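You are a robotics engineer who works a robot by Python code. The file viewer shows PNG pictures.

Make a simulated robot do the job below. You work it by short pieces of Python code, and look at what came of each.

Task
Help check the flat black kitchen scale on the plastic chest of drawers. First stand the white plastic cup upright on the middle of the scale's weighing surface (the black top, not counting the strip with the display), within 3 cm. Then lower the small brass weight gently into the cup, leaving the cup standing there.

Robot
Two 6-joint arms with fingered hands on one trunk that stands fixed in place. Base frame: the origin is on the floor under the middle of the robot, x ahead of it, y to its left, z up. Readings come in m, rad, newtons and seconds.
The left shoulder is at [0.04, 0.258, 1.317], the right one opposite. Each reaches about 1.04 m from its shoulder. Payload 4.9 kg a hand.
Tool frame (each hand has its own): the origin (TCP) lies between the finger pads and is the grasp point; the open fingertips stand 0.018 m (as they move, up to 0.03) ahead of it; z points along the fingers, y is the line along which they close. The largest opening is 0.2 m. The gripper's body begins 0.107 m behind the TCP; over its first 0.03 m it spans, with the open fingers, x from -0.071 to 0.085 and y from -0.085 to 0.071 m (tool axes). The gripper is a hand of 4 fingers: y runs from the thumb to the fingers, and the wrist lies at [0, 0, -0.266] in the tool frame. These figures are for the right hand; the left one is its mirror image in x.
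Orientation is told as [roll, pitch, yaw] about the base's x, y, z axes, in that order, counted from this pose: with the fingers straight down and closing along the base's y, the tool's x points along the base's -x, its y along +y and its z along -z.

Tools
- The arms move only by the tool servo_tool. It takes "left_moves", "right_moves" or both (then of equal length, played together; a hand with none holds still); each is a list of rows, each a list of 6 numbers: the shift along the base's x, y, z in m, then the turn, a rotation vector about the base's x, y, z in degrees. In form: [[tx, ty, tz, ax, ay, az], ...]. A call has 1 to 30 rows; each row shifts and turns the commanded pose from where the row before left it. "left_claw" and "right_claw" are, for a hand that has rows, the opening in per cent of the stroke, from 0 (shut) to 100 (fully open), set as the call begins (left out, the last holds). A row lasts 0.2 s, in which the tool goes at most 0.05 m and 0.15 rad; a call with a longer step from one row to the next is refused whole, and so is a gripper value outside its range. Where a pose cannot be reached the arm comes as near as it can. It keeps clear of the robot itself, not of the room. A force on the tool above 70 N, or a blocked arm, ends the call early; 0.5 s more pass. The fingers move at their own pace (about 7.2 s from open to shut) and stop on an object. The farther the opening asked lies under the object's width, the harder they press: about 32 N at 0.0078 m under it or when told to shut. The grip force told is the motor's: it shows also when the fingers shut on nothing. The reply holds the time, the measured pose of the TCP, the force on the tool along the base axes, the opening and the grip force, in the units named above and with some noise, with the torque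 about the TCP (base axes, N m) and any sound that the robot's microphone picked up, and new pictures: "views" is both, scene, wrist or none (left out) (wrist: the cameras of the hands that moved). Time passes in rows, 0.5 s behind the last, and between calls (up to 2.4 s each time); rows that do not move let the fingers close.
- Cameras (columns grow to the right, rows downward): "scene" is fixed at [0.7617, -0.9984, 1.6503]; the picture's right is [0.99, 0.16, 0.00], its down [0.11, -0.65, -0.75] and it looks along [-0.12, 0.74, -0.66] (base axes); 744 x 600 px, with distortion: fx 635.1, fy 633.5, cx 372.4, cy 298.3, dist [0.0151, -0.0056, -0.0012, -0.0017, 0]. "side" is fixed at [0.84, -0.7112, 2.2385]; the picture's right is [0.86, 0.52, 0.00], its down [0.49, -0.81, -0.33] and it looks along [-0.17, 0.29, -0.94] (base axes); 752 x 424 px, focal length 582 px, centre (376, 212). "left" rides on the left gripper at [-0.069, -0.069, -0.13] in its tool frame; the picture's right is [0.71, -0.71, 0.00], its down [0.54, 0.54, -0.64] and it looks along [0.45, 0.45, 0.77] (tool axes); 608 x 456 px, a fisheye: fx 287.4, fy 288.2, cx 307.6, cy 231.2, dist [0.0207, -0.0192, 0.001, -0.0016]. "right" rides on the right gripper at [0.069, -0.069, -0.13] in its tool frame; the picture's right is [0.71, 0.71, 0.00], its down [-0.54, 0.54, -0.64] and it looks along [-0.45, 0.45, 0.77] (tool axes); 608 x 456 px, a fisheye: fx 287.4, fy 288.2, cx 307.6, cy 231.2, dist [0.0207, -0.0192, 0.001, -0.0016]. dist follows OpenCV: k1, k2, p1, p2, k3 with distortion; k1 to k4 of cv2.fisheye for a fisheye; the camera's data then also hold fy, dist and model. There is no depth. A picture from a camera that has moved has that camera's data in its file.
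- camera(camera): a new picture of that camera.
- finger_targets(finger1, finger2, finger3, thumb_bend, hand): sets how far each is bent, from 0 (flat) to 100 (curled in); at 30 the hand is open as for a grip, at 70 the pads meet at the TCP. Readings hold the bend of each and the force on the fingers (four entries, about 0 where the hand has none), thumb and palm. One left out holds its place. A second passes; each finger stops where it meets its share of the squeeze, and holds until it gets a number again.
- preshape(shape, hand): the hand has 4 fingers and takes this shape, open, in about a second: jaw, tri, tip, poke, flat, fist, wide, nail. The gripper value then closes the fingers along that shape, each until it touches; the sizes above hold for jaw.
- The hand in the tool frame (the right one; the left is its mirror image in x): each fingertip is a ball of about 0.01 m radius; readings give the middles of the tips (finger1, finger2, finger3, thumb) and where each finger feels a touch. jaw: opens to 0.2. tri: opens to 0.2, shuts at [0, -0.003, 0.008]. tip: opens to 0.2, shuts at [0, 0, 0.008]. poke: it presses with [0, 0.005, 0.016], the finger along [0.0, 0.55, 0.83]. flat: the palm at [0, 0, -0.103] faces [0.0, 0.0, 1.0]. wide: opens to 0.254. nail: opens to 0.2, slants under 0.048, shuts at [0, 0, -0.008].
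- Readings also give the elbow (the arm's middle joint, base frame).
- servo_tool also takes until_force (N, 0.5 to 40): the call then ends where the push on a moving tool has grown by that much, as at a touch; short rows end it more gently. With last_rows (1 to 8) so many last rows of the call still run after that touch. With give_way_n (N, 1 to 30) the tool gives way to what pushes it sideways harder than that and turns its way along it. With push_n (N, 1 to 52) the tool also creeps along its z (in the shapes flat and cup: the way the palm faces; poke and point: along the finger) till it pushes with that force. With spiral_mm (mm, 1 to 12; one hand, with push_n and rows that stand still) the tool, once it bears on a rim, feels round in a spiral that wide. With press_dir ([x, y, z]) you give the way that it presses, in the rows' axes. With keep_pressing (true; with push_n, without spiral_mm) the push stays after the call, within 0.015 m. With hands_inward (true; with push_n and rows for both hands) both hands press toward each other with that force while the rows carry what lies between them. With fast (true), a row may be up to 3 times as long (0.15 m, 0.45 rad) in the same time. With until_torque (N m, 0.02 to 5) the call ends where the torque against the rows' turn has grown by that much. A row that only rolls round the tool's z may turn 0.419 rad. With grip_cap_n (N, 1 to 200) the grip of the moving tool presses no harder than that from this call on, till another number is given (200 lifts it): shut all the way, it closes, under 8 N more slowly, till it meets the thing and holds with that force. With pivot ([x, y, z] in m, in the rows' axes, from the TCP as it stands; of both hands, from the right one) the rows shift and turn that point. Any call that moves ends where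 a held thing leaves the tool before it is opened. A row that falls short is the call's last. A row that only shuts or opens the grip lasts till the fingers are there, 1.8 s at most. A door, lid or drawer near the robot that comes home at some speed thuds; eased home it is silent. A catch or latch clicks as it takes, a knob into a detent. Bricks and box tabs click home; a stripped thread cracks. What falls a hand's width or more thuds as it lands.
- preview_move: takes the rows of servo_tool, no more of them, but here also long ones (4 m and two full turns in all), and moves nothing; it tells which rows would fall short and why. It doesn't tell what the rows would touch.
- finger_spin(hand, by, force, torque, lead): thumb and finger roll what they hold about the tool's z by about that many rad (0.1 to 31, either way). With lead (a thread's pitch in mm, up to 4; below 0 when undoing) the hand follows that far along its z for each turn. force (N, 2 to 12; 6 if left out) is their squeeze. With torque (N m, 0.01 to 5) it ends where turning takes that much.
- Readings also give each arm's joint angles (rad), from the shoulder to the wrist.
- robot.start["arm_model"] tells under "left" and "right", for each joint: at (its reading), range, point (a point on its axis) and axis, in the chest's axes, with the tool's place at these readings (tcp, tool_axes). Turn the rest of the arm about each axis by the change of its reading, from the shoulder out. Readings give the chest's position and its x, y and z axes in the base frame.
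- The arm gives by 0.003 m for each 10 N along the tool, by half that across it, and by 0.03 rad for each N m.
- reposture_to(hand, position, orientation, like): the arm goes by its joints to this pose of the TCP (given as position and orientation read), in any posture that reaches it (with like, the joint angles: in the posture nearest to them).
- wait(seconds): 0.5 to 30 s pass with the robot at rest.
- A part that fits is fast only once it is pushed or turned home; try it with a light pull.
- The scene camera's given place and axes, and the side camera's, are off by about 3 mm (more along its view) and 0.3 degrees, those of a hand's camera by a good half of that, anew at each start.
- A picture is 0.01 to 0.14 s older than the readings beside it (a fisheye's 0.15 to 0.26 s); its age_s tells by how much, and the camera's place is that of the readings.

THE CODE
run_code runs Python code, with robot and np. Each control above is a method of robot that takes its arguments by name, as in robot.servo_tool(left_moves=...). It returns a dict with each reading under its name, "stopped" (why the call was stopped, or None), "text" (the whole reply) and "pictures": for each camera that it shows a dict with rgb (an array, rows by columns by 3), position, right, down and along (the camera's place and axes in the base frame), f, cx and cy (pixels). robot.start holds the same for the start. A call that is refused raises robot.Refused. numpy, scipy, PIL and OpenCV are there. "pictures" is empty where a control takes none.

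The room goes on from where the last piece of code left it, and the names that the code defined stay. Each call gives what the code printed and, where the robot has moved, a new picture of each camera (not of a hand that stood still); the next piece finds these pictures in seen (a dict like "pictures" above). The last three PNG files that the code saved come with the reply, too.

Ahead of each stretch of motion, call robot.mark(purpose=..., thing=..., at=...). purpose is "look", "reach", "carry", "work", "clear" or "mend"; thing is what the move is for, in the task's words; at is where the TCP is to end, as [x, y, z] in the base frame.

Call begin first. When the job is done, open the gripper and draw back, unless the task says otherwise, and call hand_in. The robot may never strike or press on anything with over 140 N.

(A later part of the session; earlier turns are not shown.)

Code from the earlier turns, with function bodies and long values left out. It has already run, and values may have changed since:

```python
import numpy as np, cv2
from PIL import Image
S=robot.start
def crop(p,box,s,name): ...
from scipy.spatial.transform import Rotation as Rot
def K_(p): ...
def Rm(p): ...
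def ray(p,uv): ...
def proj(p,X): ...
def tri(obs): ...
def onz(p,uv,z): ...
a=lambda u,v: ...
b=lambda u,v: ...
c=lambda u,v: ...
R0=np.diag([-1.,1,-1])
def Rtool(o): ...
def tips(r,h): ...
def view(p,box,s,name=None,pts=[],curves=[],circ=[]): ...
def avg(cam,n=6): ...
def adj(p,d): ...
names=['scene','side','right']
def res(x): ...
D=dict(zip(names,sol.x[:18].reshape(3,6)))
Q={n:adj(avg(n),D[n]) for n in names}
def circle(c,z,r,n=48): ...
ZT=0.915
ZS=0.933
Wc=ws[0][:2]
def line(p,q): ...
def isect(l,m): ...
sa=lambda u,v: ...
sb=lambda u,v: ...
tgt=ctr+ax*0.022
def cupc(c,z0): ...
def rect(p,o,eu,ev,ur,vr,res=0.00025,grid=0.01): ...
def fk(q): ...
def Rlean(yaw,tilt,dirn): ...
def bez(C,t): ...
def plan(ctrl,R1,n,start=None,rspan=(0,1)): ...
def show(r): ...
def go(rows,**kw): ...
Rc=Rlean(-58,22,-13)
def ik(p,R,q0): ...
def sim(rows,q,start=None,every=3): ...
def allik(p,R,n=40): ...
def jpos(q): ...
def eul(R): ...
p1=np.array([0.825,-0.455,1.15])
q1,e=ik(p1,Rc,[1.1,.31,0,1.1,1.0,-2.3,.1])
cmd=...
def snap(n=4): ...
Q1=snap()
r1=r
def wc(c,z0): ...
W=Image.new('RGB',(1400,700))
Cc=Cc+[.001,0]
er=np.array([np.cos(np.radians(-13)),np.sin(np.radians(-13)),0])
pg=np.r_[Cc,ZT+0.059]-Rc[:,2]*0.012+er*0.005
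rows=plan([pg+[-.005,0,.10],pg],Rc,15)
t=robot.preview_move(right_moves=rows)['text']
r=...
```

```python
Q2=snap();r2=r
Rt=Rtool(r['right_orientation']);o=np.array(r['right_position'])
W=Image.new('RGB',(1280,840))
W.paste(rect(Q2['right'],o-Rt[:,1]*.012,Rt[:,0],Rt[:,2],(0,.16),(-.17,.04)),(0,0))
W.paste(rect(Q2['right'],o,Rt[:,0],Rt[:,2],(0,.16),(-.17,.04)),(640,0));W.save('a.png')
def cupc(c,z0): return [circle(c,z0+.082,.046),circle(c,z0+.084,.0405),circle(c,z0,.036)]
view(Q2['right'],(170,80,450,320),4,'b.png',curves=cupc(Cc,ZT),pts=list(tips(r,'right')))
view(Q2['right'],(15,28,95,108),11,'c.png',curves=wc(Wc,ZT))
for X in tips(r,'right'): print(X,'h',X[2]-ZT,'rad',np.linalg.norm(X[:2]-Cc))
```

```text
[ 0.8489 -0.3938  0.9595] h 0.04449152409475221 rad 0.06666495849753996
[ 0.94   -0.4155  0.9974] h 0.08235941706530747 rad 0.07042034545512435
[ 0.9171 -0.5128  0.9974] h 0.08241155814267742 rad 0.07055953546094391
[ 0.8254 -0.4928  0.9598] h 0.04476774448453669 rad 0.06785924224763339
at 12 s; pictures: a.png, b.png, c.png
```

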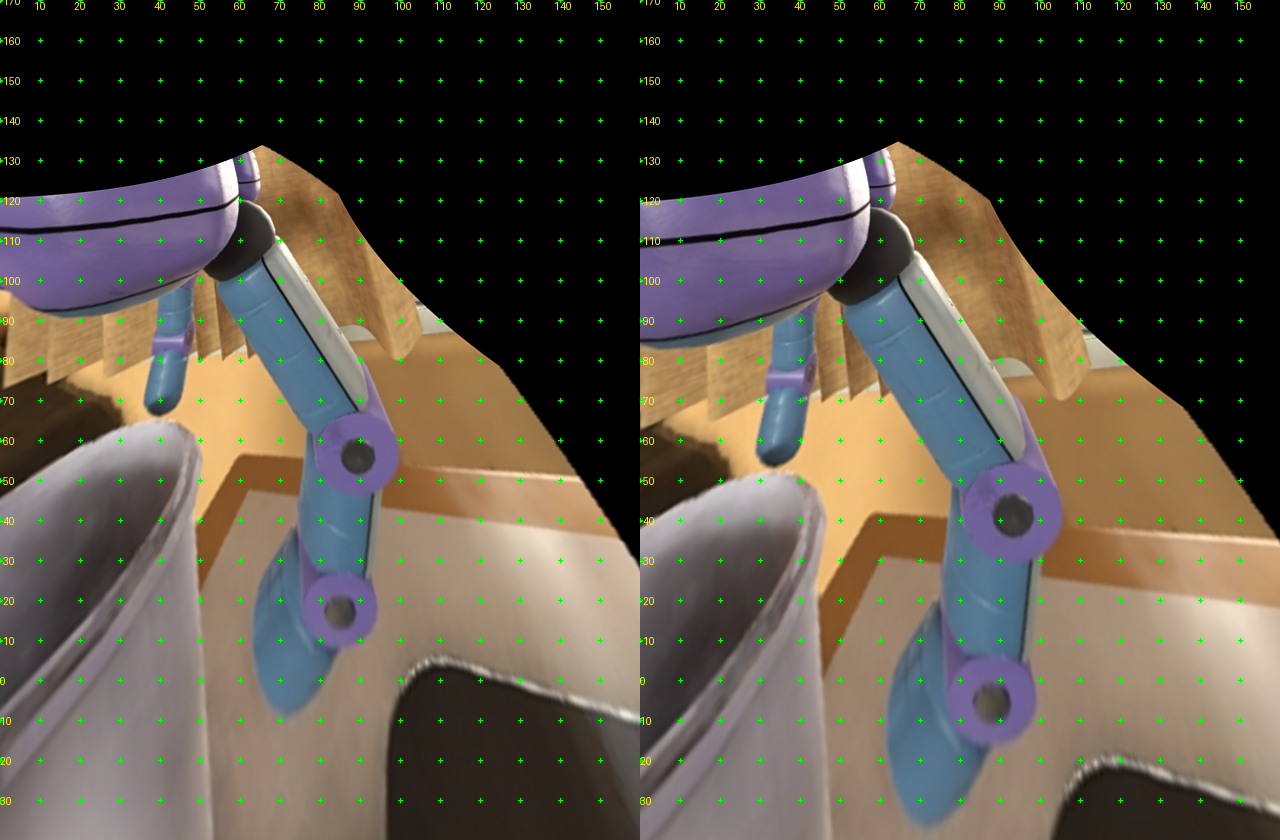

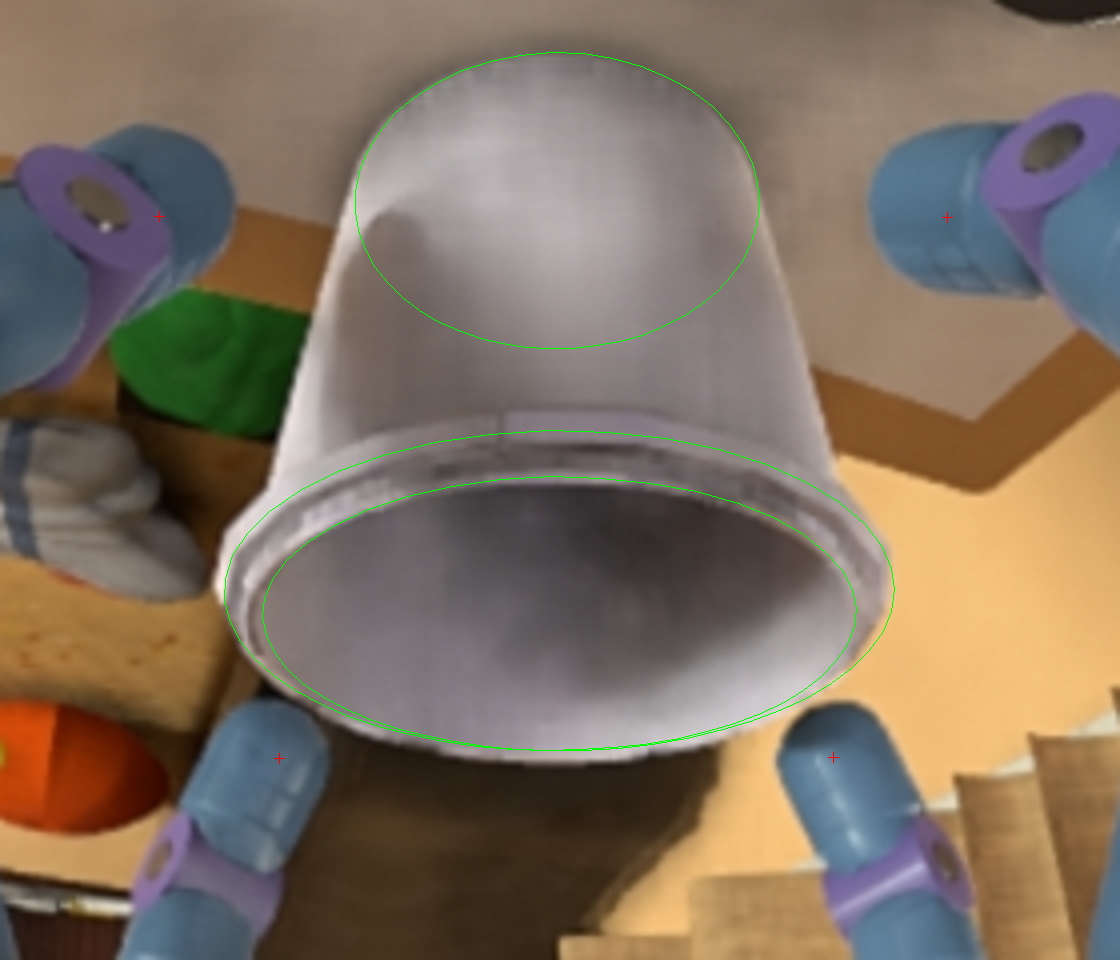

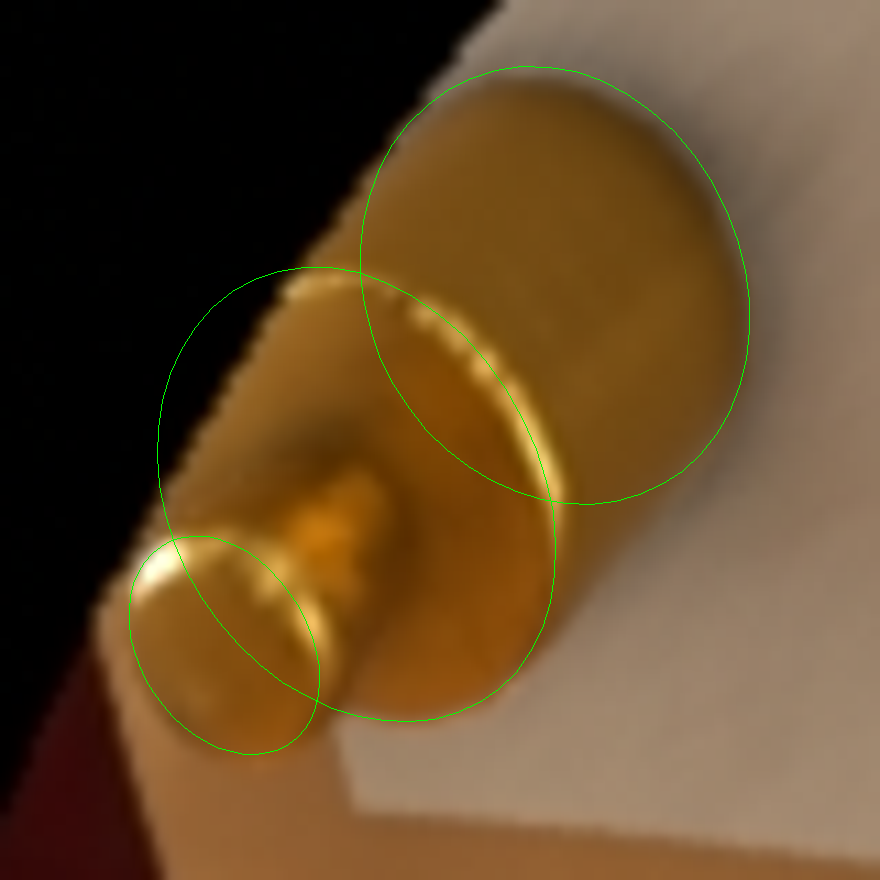

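```python
def go(rows,**kw):
    r=robot.servo_tool(right_moves=rows,**kw)
    for w in rows:
        cmd['p']=cmd['p']+w[:3];cmd['R']=Rot.from_rotvec(np.radians(w[3:])).as_matrix()@cmd['R']
    tell(r);print('cmd',cmd['p']);return r
def tell(r): print('\n'.join(l for l in r['text'].split('\n') if not l.startswith(('left','chest'))))
pg=pg+[-.0005,-.0005,-.008]
robot.mark(purpose='reach',thing='white plastic cup',at=[float(x) for x in pg])
r=go(plan([pg],Rc,3)+[[0]*6]*10,right_claw=0,grip_cap_n=6)
Q3=snap();r3=r
view(Q3['right'],(170,80,450,320),4,'b.png',curves=cupc(Cc,ZT),pts=list(tips(r,'right')))
view(Q3['scene'],(430,330,610,490),5,'a.png',curves=cupc(Cc,ZT))
```

```text
clock: 15.1
right_position: [0.8799, -0.4539, 0.977]
right_orientation: [0.279, -0.268, -1.051]
right_ft_force: [0.2, 0.0, 0.2]
right_mean force: [0.05, 0.1, 0.24]
right_torque: [0.0, 0.04, -0.01]
right_gripper_width: 0.0809
right_gripper_force: 6.1
right_shape: jaw
right_bend: [54.0, 55.0, 54.0, 53.0]
right_finger forces: [4.9, 3.9, 4.9, 0.0, 3.7, 0.1]
right_fingertips: [[0.0494, -0.0005, 0.0075], [0.0003, 0.0474, 0.0081], [-0.0489, -0.0003, 0.0076], [-0.0001, -0.0496, 0.0083]]
right_touch: [[0.0419, -0.0018, 0.0091], [-0.0002, 0.0398, 0.0047], [-0.0427, 0.0001, 0.0051], [-0.0009, -0.0427, 0.0092]]
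right_joint angles: [1.227, 0.232, 0.0, 0.412, 0.51, -1.499, -0.335]
right_elbow: [0.3947, -0.3444, 1.2244]
right joints allow a turn about the tool's z of: [3.316, -2.618]
cmd [ 0.8801 -0.4533  0.9771]
at 15 s; pictures: scene, right, side, b.png, a.png
```

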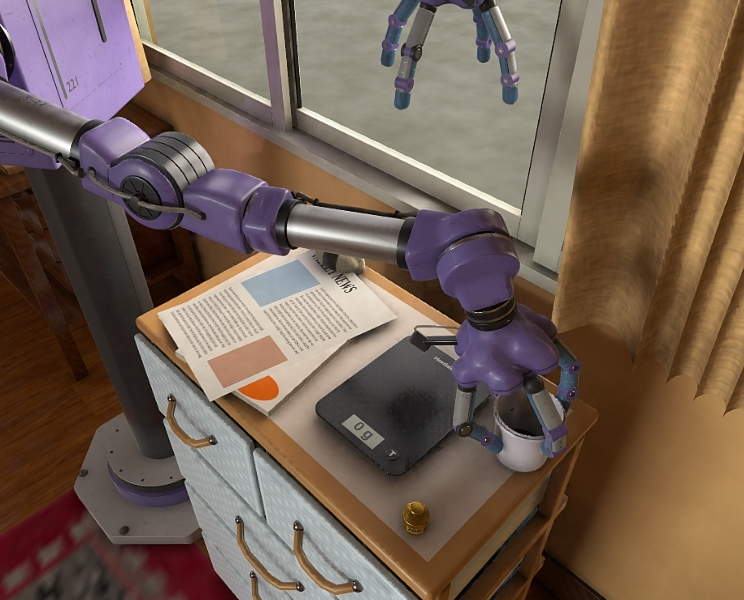

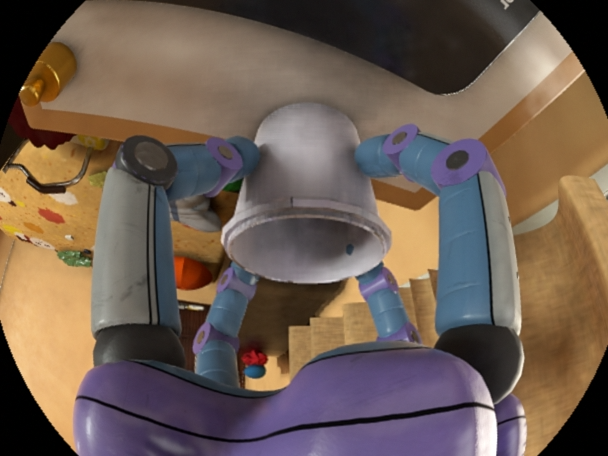

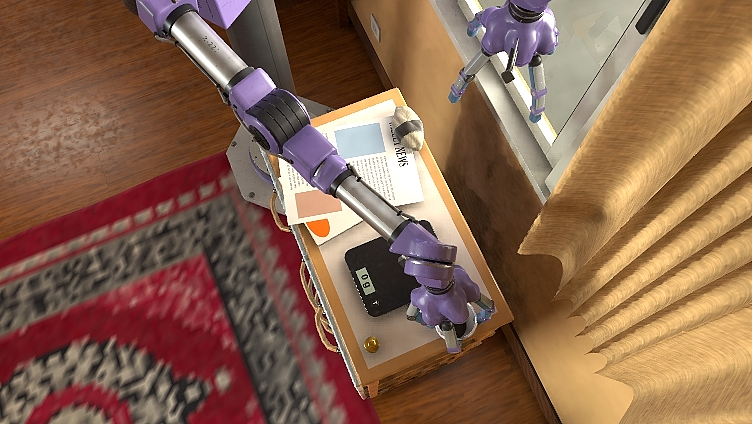

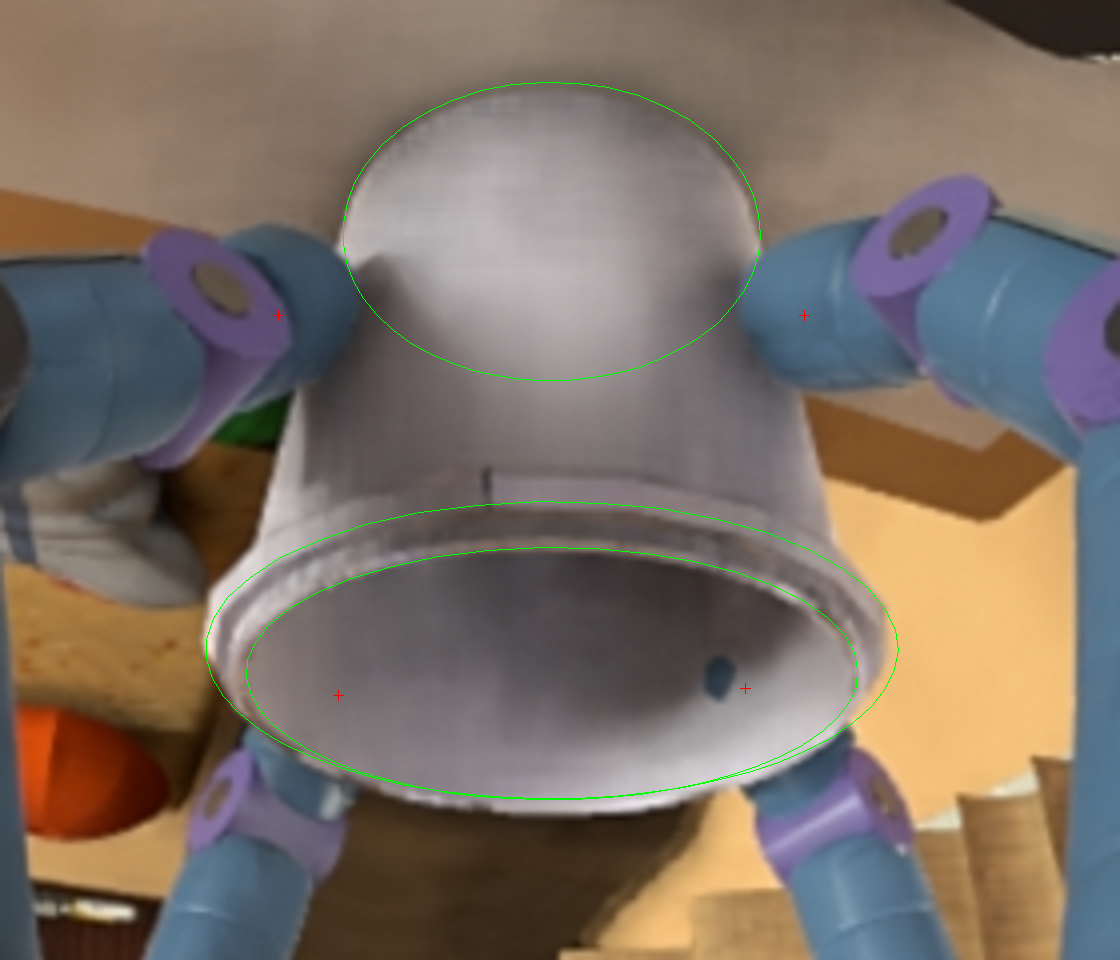

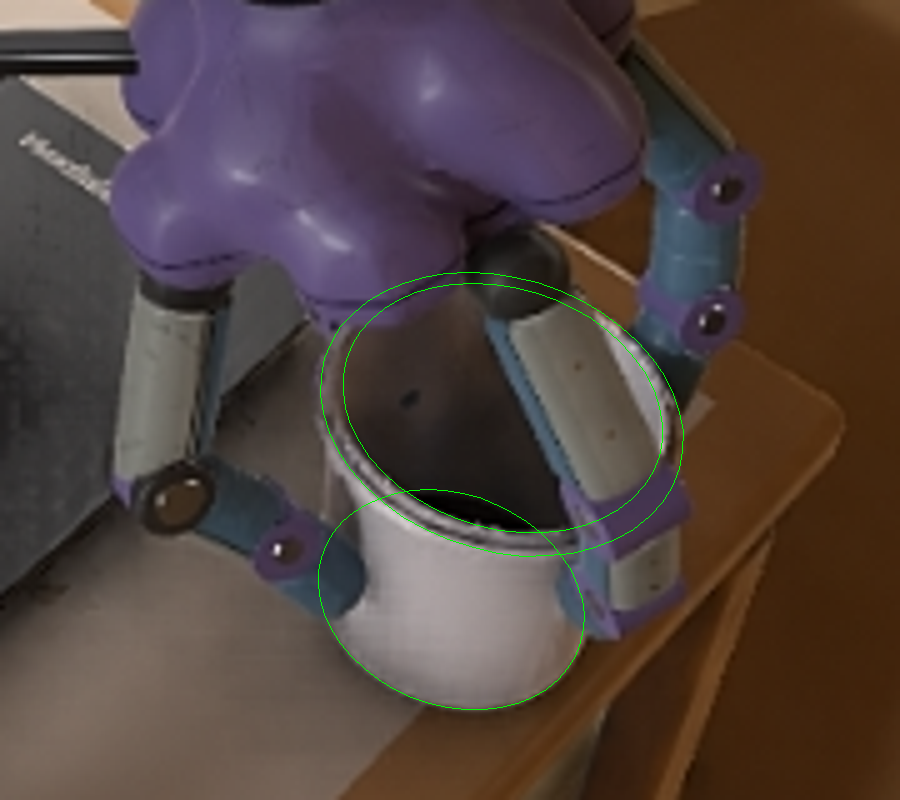

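```python
Cc=Cc+[0,-.0005]
place=pg+np.r_[tgt[:2]-Cc,ZS-ZT]
above=place+[0,0,.008]
rows=plan([pg+[-.003,0,.075],place+[0,0,.07],above],Rc,14)
print(pg+np.cumsum(np.array(rows)[:,:3],0))
t=robot.preview_move(right_moves=rows)['text'];print(place,t)
if t.startswith('every'):
    robot.mark(purpose='carry',thing='white plastic cup',at=[float(x) for x in place])
    r=go(rows)
    Q4=snap();r4=r
    view(Q4['right'],(170,80,450,320),4,'b.png',curves=cupc(tgt,ZS+.008))
    view(Q4['scene'],(300,310,510,490),5,'a.png',curves=cupc(tgt,ZS+.008))
```

```text
[[ 0.88   -0.4533  0.9799]
 [ 0.8787 -0.4528  0.9878]
 [ 0.8741 -0.451   0.9998]
 [ 0.8643 -0.4468  1.0133]
 [ 0.8491 -0.4401  1.0255]
 [ 0.8298 -0.4315  1.0348]
 [ 0.8084 -0.4218  1.0406]
 [ 0.7863 -0.4119  1.0425]
 [ 0.7654 -0.4024  1.0405]
 [ 0.7475 -0.3943  1.0344]
 [ 0.7346 -0.3885  1.0246]
 [ 0.7283 -0.3856  1.0137]
 [ 0.7268 -0.3849  1.0059]
 [ 0.7267 -0.3849  1.0031]]
[ 0.7267 -0.3849  0.9951] every row is in reach
right fingertips at the last pose, as now bent (base frame): [[0.706, -0.345, 0.983], [0.767, -0.36, 1.008], [0.753, -0.427, 1.009], [0.69, -0.413, 0.983]]
clock: 18.3
right_position: [0.7255, -0.3858, 1.003]
right_orientation: [0.279, -0.268, -1.051]
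right_ft_force: [-0.5, -0.3, -0.7]
right_torque: [0.01, -0.05, -0.02]
right_gripper_width: 0.0801
right_gripper_force: 6.6
right_shape: jaw
right_bend: [54.0, 55.0, 54.0, 53.0]
right_finger forces: [4.8, 3.8, 4.7, 0.0, 4.3, 0.1]
right_fingertips: [[0.0491, -0.0007, 0.0089], [0.0003, 0.0474, 0.0081], [-0.0489, -0.0003, 0.0076], [-0.0001, -0.0496, 0.0083]]
right_touch: [[0.0416, -0.0019, 0.0094], [0.0002, 0.0402, 0.0048], [-0.0416, 0.0, 0.0056], [-0.0005, -0.0432, 0.0088]]
right_joint angles: [0.649, 0.25, 0.0, 1.527, 0.974, -2.257, 0.208]
right_elbow: [0.2847, -0.349, 1.0501]
right joints allow a turn about the tool's z of: [2.793, -3.142]
cmd [ 0.7267 -0.3849  1.0031]
at 18 s; pictures: scene, right, side, b.png, a.png
```

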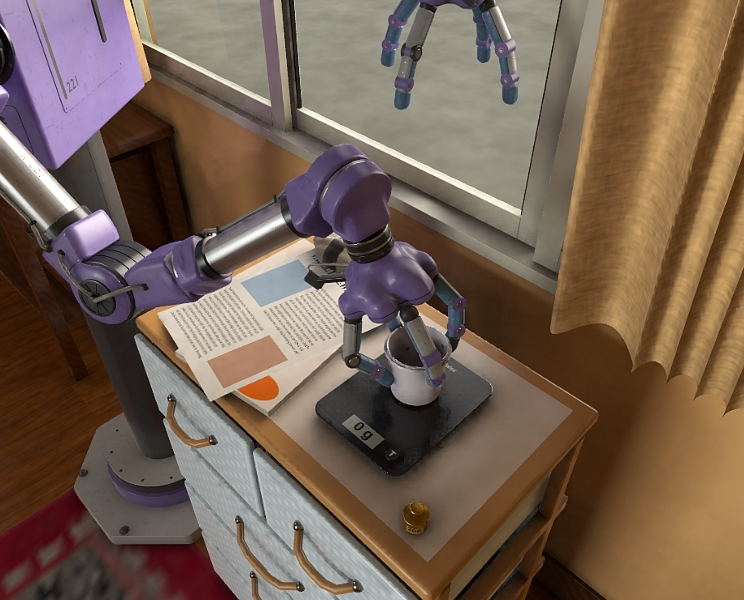

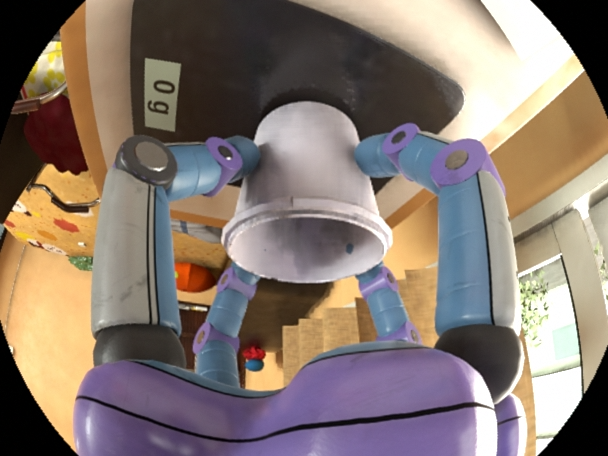

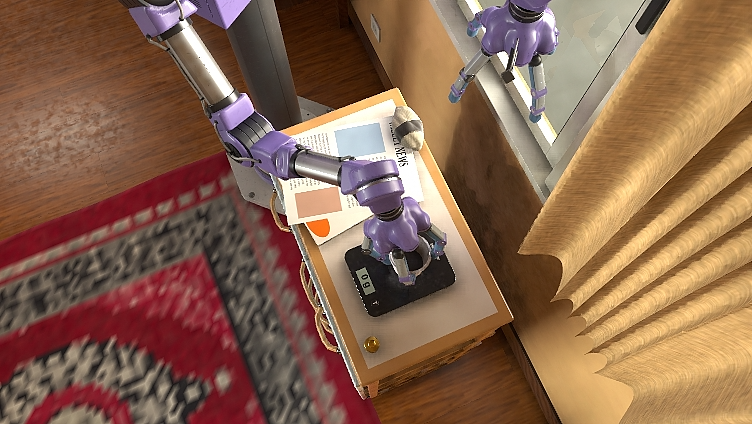

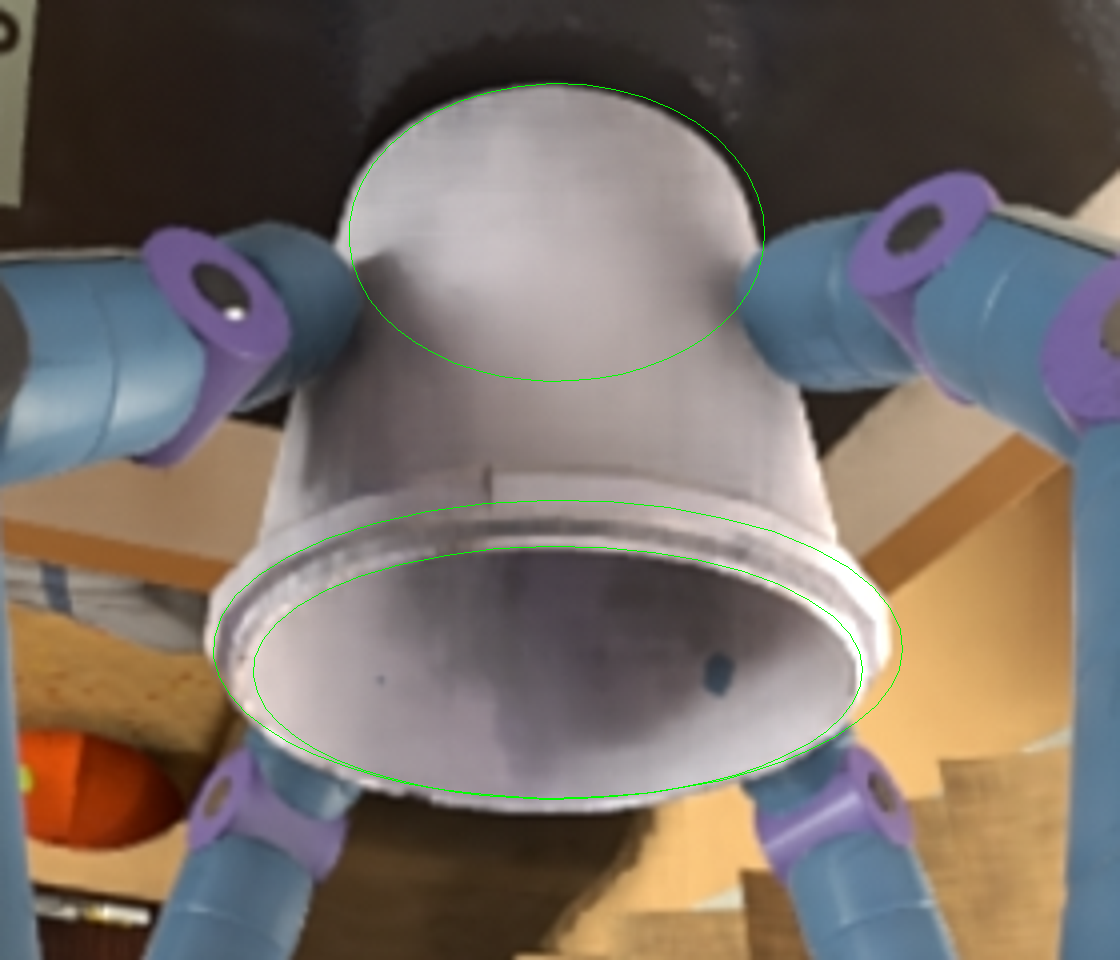

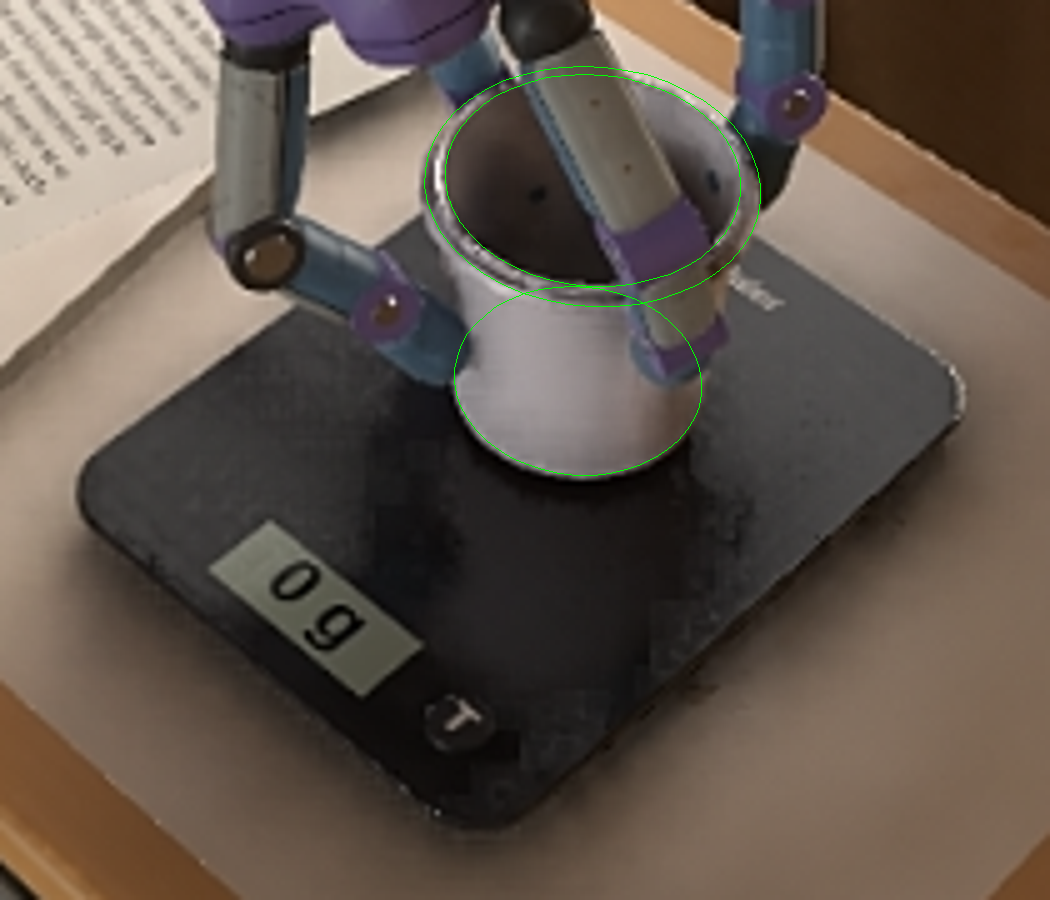

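```python
rows=[[.0003,.0003,-.002,0,0,0]]*3+[[0,0,-.001,0,0,0]]*6
r=go(rows,until_force=2.0)
Q5=snap();r5=r
view(Q5['scene'],(300,310,510,490),5,'a.png',curves=cupc(tgt,ZS))
```

```text
clock: 20.4
right_position: [0.7279, -0.3843, 0.995]
right_orientation: [0.279, -0.266, -1.051]
right_ft_force: [-0.5, 0.4, 1.2]
right_torque: [0.03, 0.05, 0.01]
right_gripper_width: 0.0812
right_gripper_force: 5.9
right_shape: jaw
right_bend: [54.0, 55.0, 54.0, 53.0]
right_finger forces: [5.3, 3.8, 5.2, 0.0, 5.1, 0.0]
right_fingertips: [[0.0486, -0.0007, 0.0081], [0.0003, 0.0474, 0.0081], [-0.0496, -0.0015, 0.0084], [-0.0004, -0.0499, 0.0073]]
right_touch: [[0.042, -0.0022, 0.0087], [-0.0008, 0.0401, 0.0046], [-0.0419, -0.0007, 0.006], [-0.0006, -0.0426, 0.0091]]
right_joint angles: [0.639, 0.248, 0.0, 1.52, 0.958, -2.232, 0.194]
right_elbow: [0.2811, -0.3484, 1.0436]
right joints allow a turn about the tool's z of: [2.793, -3.142]
stopped in row 8 (right hand): the force on the tool changed by as much as was asked; the commanded pose now lies on the row's line, as far along as the tool got
cmd [ 0.7276 -0.384   0.9911]
at 20 s; pictures: scene, right, side, a.png
```

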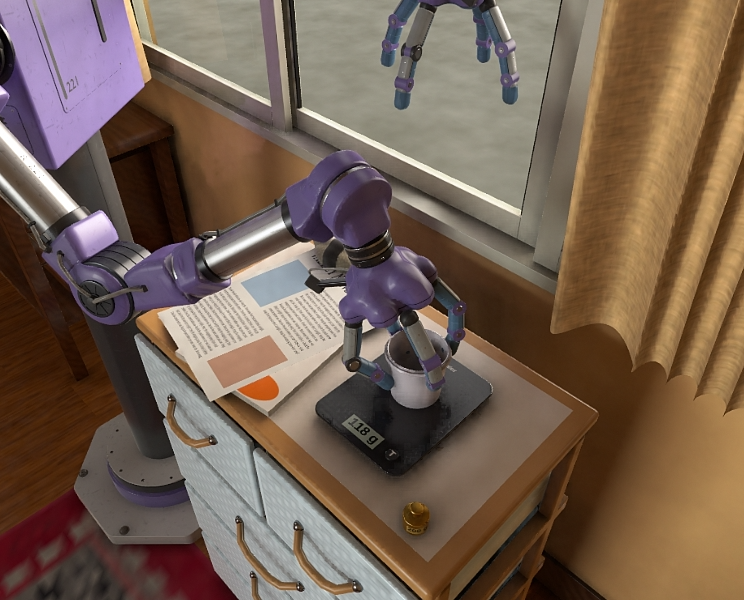

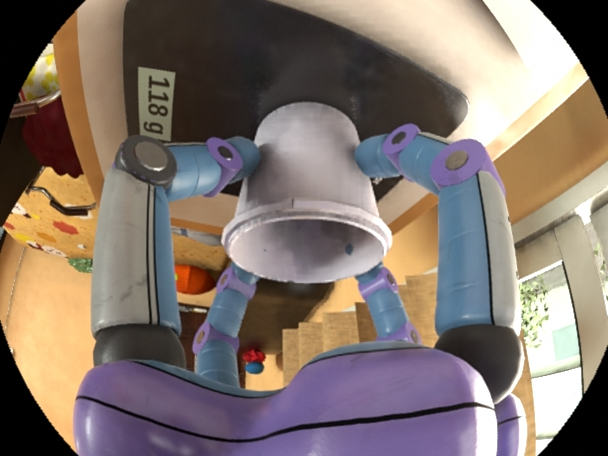

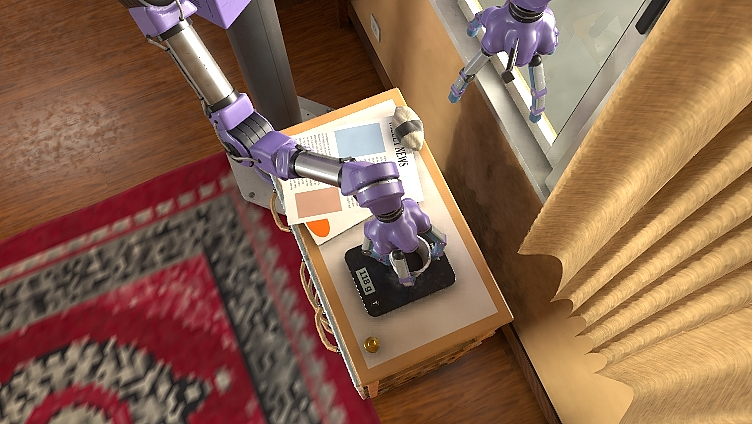

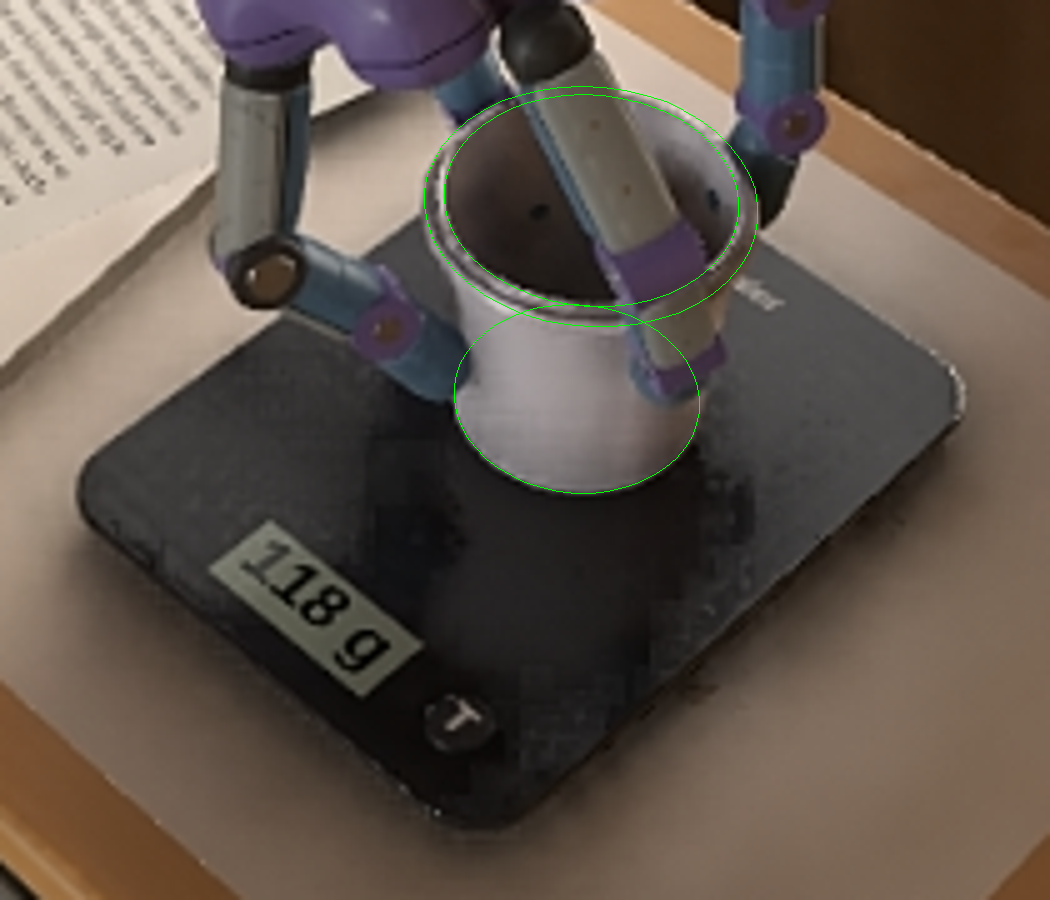

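```python
cmd['p']=np.array([0.7276,-0.384,0.9947])
W=Image.new('RGB',(1440,1200))
for i,q in enumerate([Q1,Q2,Q4]):
    W.paste(view(q['right'],(80,60+i*25,260,160+i*25),4),(0,i*400)) if i else W.paste(view(q['right'],(80,70,260,170),4),(0,0))
    W.paste(view(q['right'],(350,60+i*25,530,160+i*25),4),(720,i*400)) if i else W.paste(view(q['right'],(350,70,530,170),4),(720,0))
W.save('a.png')
view(Q2['scene'],(430,320,610,480),6,'b.png')
W=Image.new('RGB',(1200,1440))
for i,q in enumerate([Q1,Q2,Q4]): W.paste(view(q['right'],(160,250,460,370),4),(0,i*480))
W.save('c.png')
for rr,q in [(r1,Q1),(r2,Q2),(r3,Q3),(r4,Q4)]:
    Rt=Rtool(rr['right_orientation']);print(Rt.T@(q['right']['position']-rr['right_position']),Rt.T@q['right']['along'])
```

```text
[ 0.0706 -0.0703 -0.1299] [-0.4549  0.4525  0.767 ]
[ 0.0705 -0.0716 -0.1296] [-0.4544  0.4541  0.7664]
[ 0.0716 -0.0699 -0.129 ] [-0.4551  0.4555  0.7651]
[ 0.0706 -0.0697 -0.1293] [-0.4549  0.4537  0.7663]
at 20 s; pictures: a.png, b.png, c.png
```

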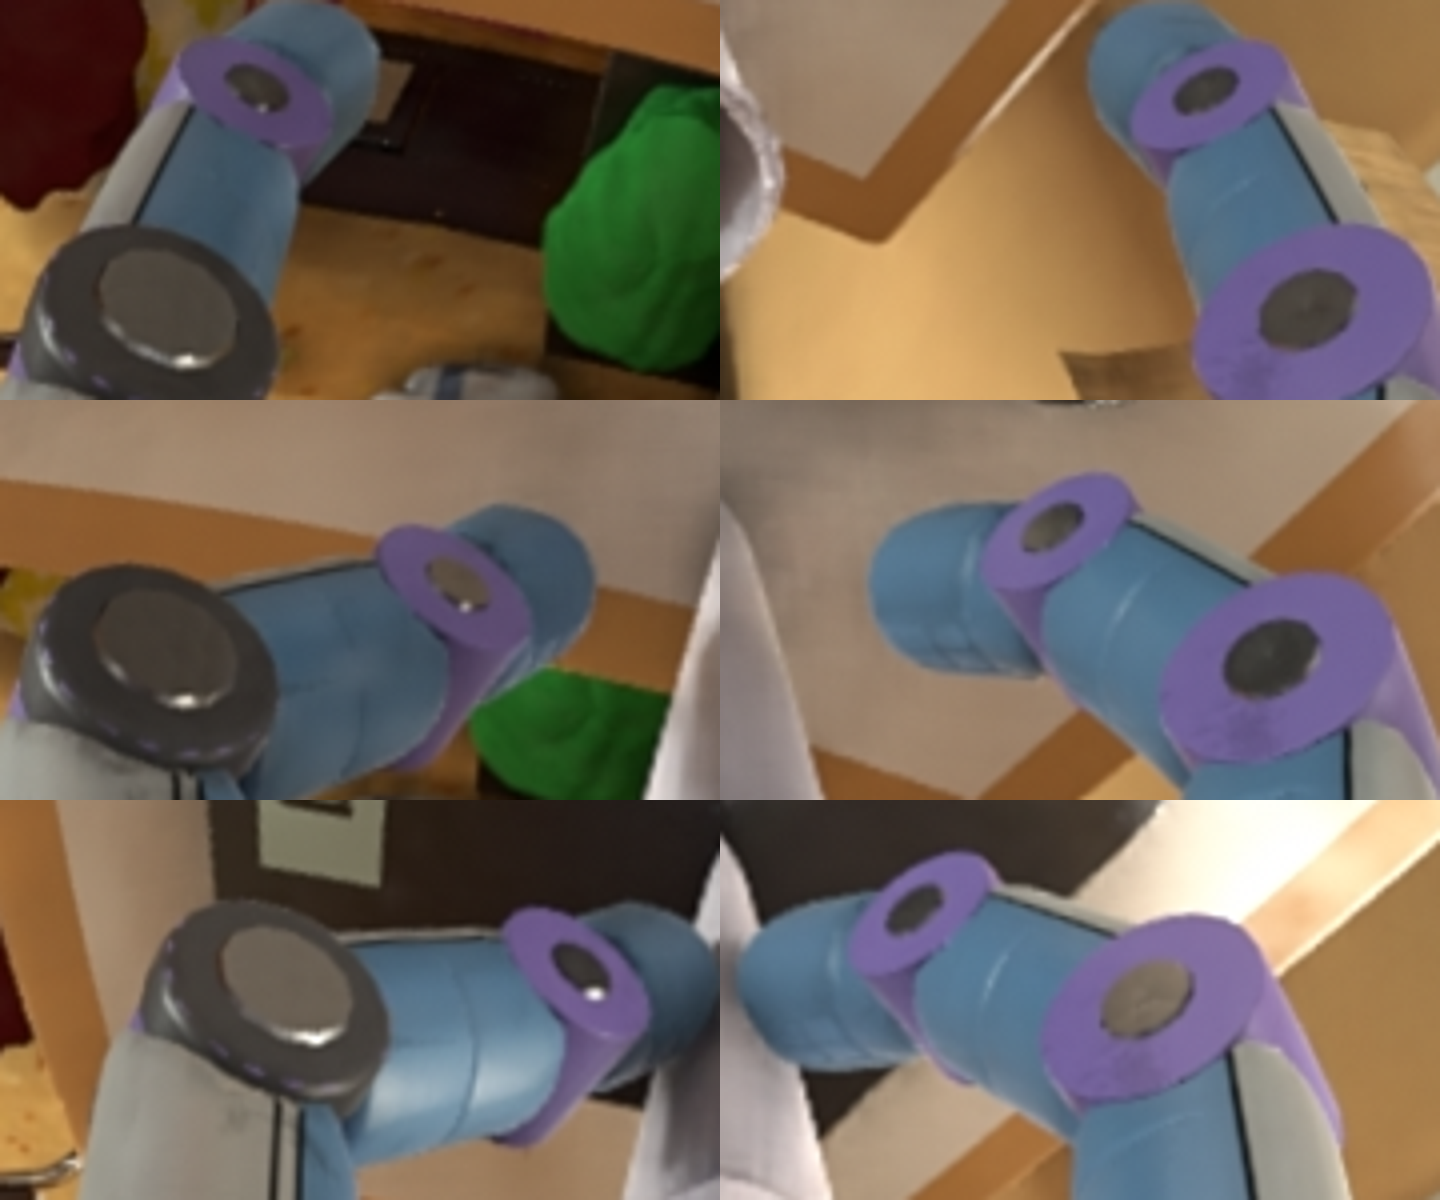

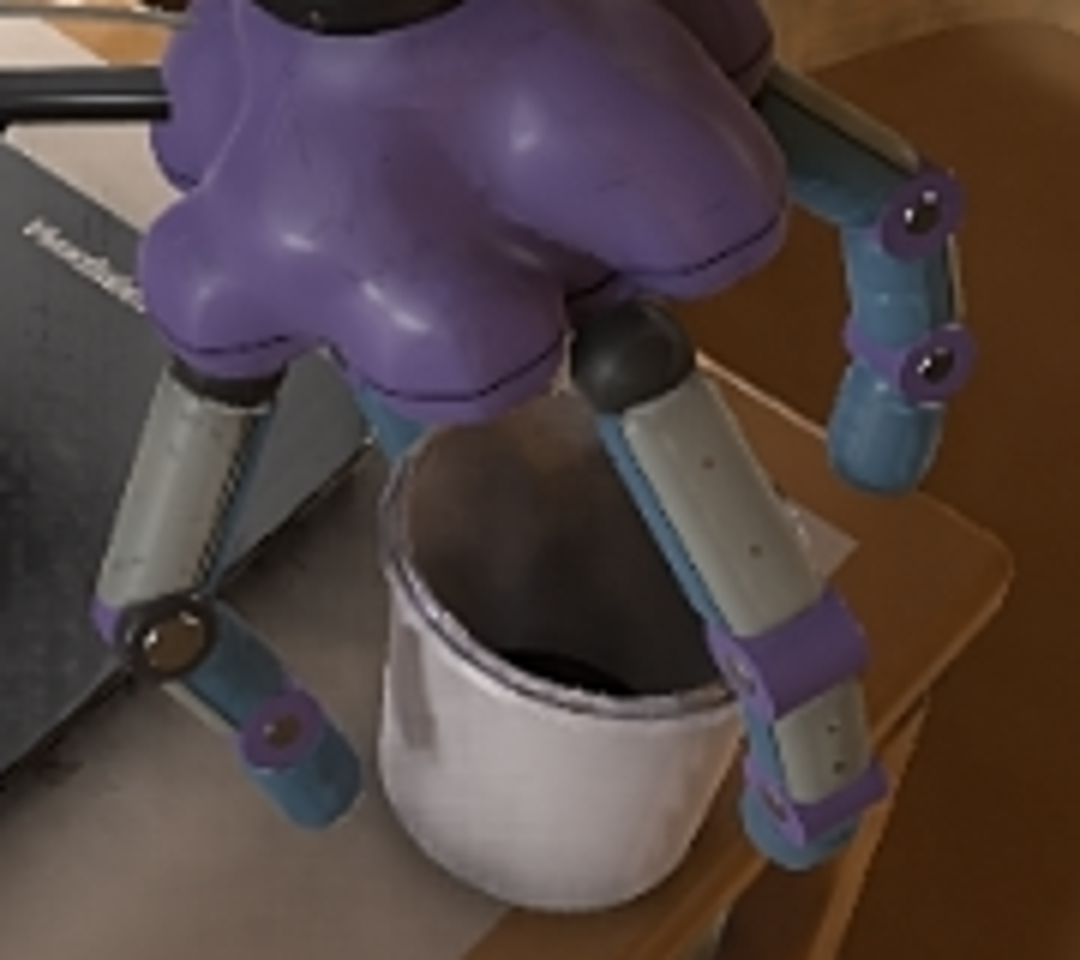

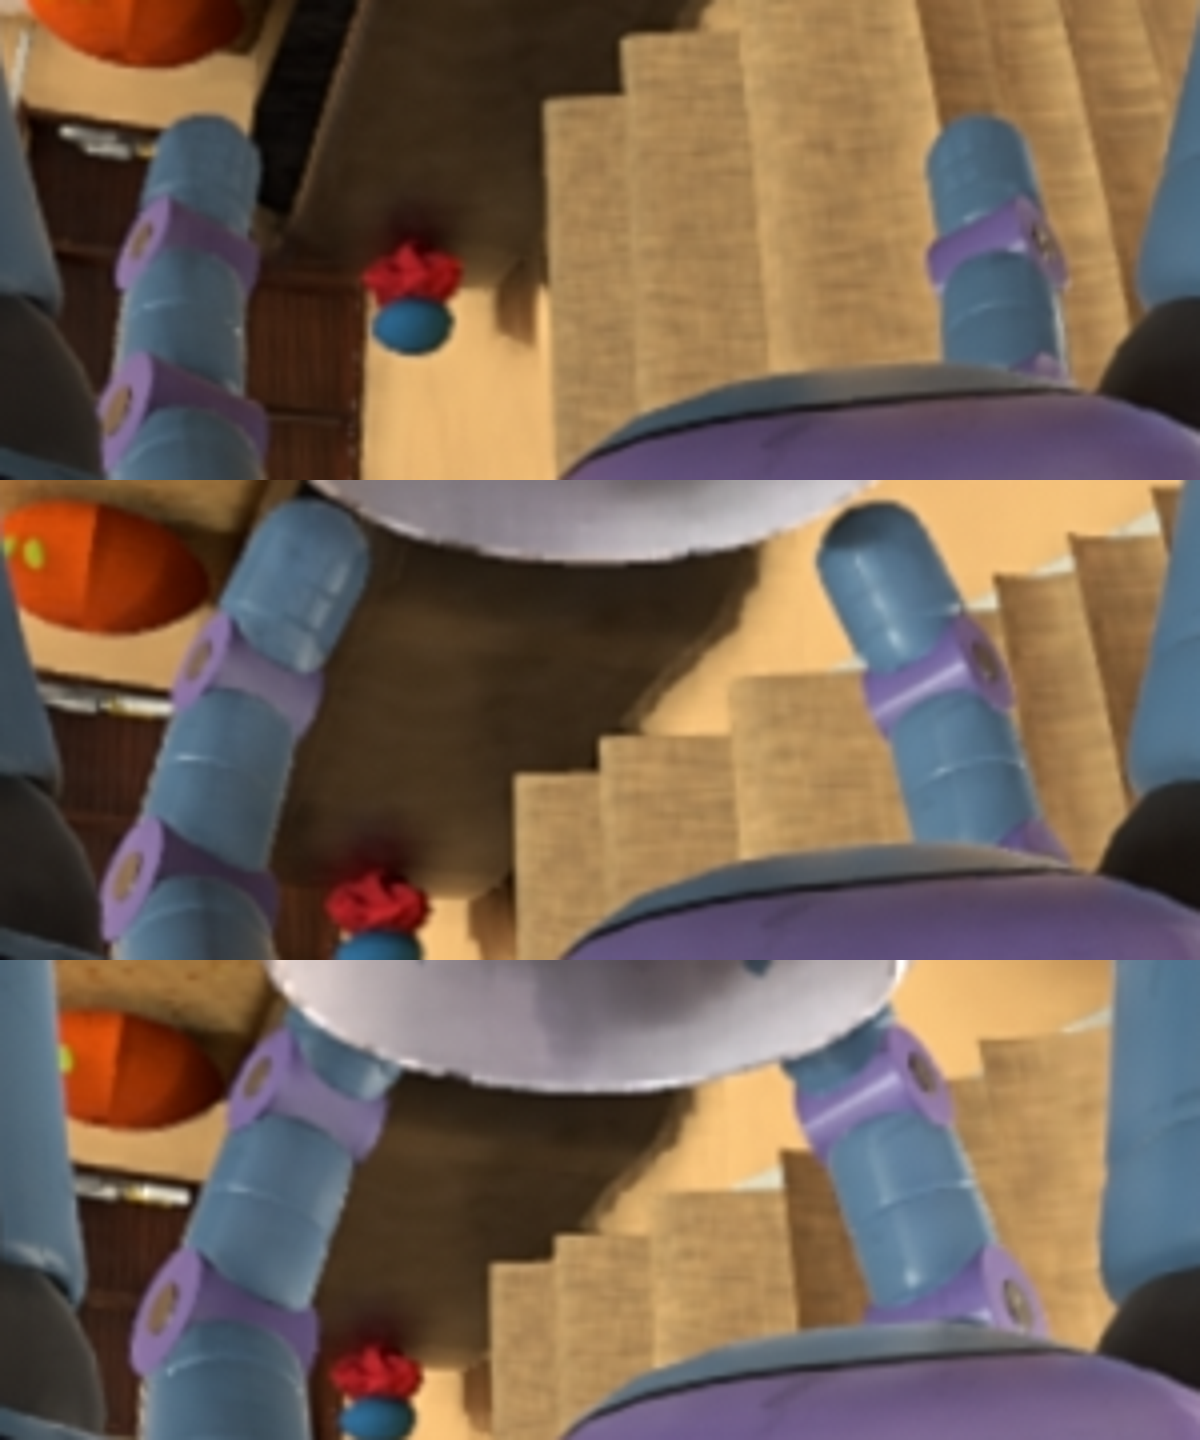

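```python
def intool(p,rr):
    Rt=Rtool(rr['right_orientation']);q=dict(p);q['position']=Rt.T@(p['position']-rr['right_position'])
    for k in ['right','down','along']: q[k]=Rt.T@p[k]
    return q
hs=[intool(q['right'],rr) for rr,q in [(S,Q),(r1,Q1),(r2,Q2),(r3,Q3),(r4,Q4),(r5,Q5)]]
HC=dict(hs[0])
for k in ['position','right','down','along']: HC[k]=np.mean([h[k] for h in hs],0)
print(HC['position'])
ER={'f1':np.array([1.,0,0]),'f2':np.array([0,1.,0]),'f3':np.array([-1.,0,0]),'th':np.array([0,-1.,0])}
def cap(p,uv,f,w):
    e=ER[f];n=np.cross(e,[0,0,1.]);o,d=ray(p,uv);n=n*np.sign(n@o)
    X=o+d*(w-o@n)/(d@n);return np.round(np.array([X@e,X[2]])*1000,1)
def A(u,v):
    i=int(v//400);y0=[70,85,110][i];x0=80 if u<720 else 350
    return np.array([x0+(u%720)/4-.5,y0+(v%400)/4-.5])
def Cx(u,v): return np.array([160+u/4-.5,250+(v%480)/4-.5])
obs=[('th',0,HC,A(167,307),A(257,88)),('th',1,HC,A(165,648),A(458,585)),('th',2,HC,A(286,985),A(581,970)),
('f1',0,HC,A(1308,310),A(1205,90)),('f1',1,HC,A(1272,658),A(1053,528)),('f1',2,HC,A(1147,1000),A(915,910)),
('f3',0,HC,Cx(119,407),Cx(141,241)),('f3',1,HC,Cx(127,877),Cx(199,659)),('f3',2,HC,Cx(161,1309),Cx(257,1077))]
s1=lambda u,v:np.array([390+u/5-.5,220+v/5-.5]);s2=lambda u,v:np.array([430+u/6-.5,320+v/6-.5]);s3=lambda u,v:np.array([430+u/5-.5,330+v/5-.5])
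c1,c2,c3=intool(Q1['scene'],r1),intool(Q2['scene'],r2),intool(Q3['scene'],r3)
obs+=[('th',0,c1,s1(153,528),s1(150,692)),('th',1,c2,s2(170,643),s2(280,728)),('th',2,c3,s3(178,500),s3(284,550)),
('f2',0,c1,s1(886,127),s1(966,243)),('f2',1,c2,s2(922,213),s2(935,363)),('f2',2,c3,s3(727,187),s3(712,320))]
for f,i,p,u1,u2 in obs:
    a1,a2=cap(p,u1,f,.017 if f=='th' else .014),cap(p,u2,f,.0128);tp=np.array([[110,71.5,49][i],8])
    ang=lambda v:np.round(np.degrees(np.arctan2(v[0],v[1])),1)
    print(f,i,'hand' if p is HC else 'scene',a1,a2,'L2',np.linalg.norm(a2-a1).round(1),ang(a2-a1),'L3',np.linalg.norm(tp-a2).round(1),ang(tp-a2))
print('base f3',cap(c1,s1(582,208),'f3',0),cap(c2,s2(632,357),'f3',0))
```

```text
[ 0.0706 -0.0704 -0.1294]
th 0 hand [ 89.5 -63.9] [104.1 -23.3] L2 43.1 19.8 L3 31.9 10.7
th 1 hand [ 89.5 -64.1] [ 76.7 -23.7] L2 42.4 -17.6 L3 32.1 -9.3
th 2 hand [ 81.  -59.1] [ 61.1 -21.9] L2 42.2 -28.1 L3 32.3 -22.0
f1 0 hand [ 91.  -61.6] [103.7 -24. ] L2 39.7 18.7 L3 32.6 11.1
f1 1 hand [ 88.5 -59.8] [ 84.6 -20.8] L2 39.2 -5.7 L3 31.6 -24.5
f1 2 hand [ 79.  -54.7] [ 67.6 -16.2] L2 40.2 -16.5 L3 30.5 -37.5
f3 0 hand [ 83.2 -60.3] [ 97.2 -23.3] L2 39.6 20.7 L3 33.8 22.2
f3 1 hand [ 81.  -59.3] [ 78.  -19.3] L2 40.1 -4.3 L3 28.1 -13.4
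f3 2 hand [ 72.3 -54. ] [ 61.1 -15.7] L2 39.9 -16.3 L3 26.6 -27.0
th 0 scene [ 94.5 -62.9] [107.8 -22.2] L2 42.8 18.1 L3 30.3 4.2
th 1 scene [ 95.2 -63.2] [ 79.4 -22.5] L2 43.7 -21.2 L3 31.5 -14.5
th 2 scene [ 84.7 -59.8] [ 63.  -22.3] L2 43.3 -30.1 L3 33.4 -24.8
f2 0 scene [ 90.1 -61.5] [103.5 -22.2] L2 41.5 18.8 L3 30.9 12.1
f2 1 scene [ 88.2 -60.5] [ 83.7 -19.3] L2 41.4 -6.2 L3 29.9 -24.1
f2 2 scene [ 77.4 -56.5] [ 65.  -16.9] L2 41.5 -17.4 L3 29.6 -32.7
base f3 [  56.9 -109.1] [  57.1 -107.8]
at 20 s; pictures: none, as the robot has not moved
```

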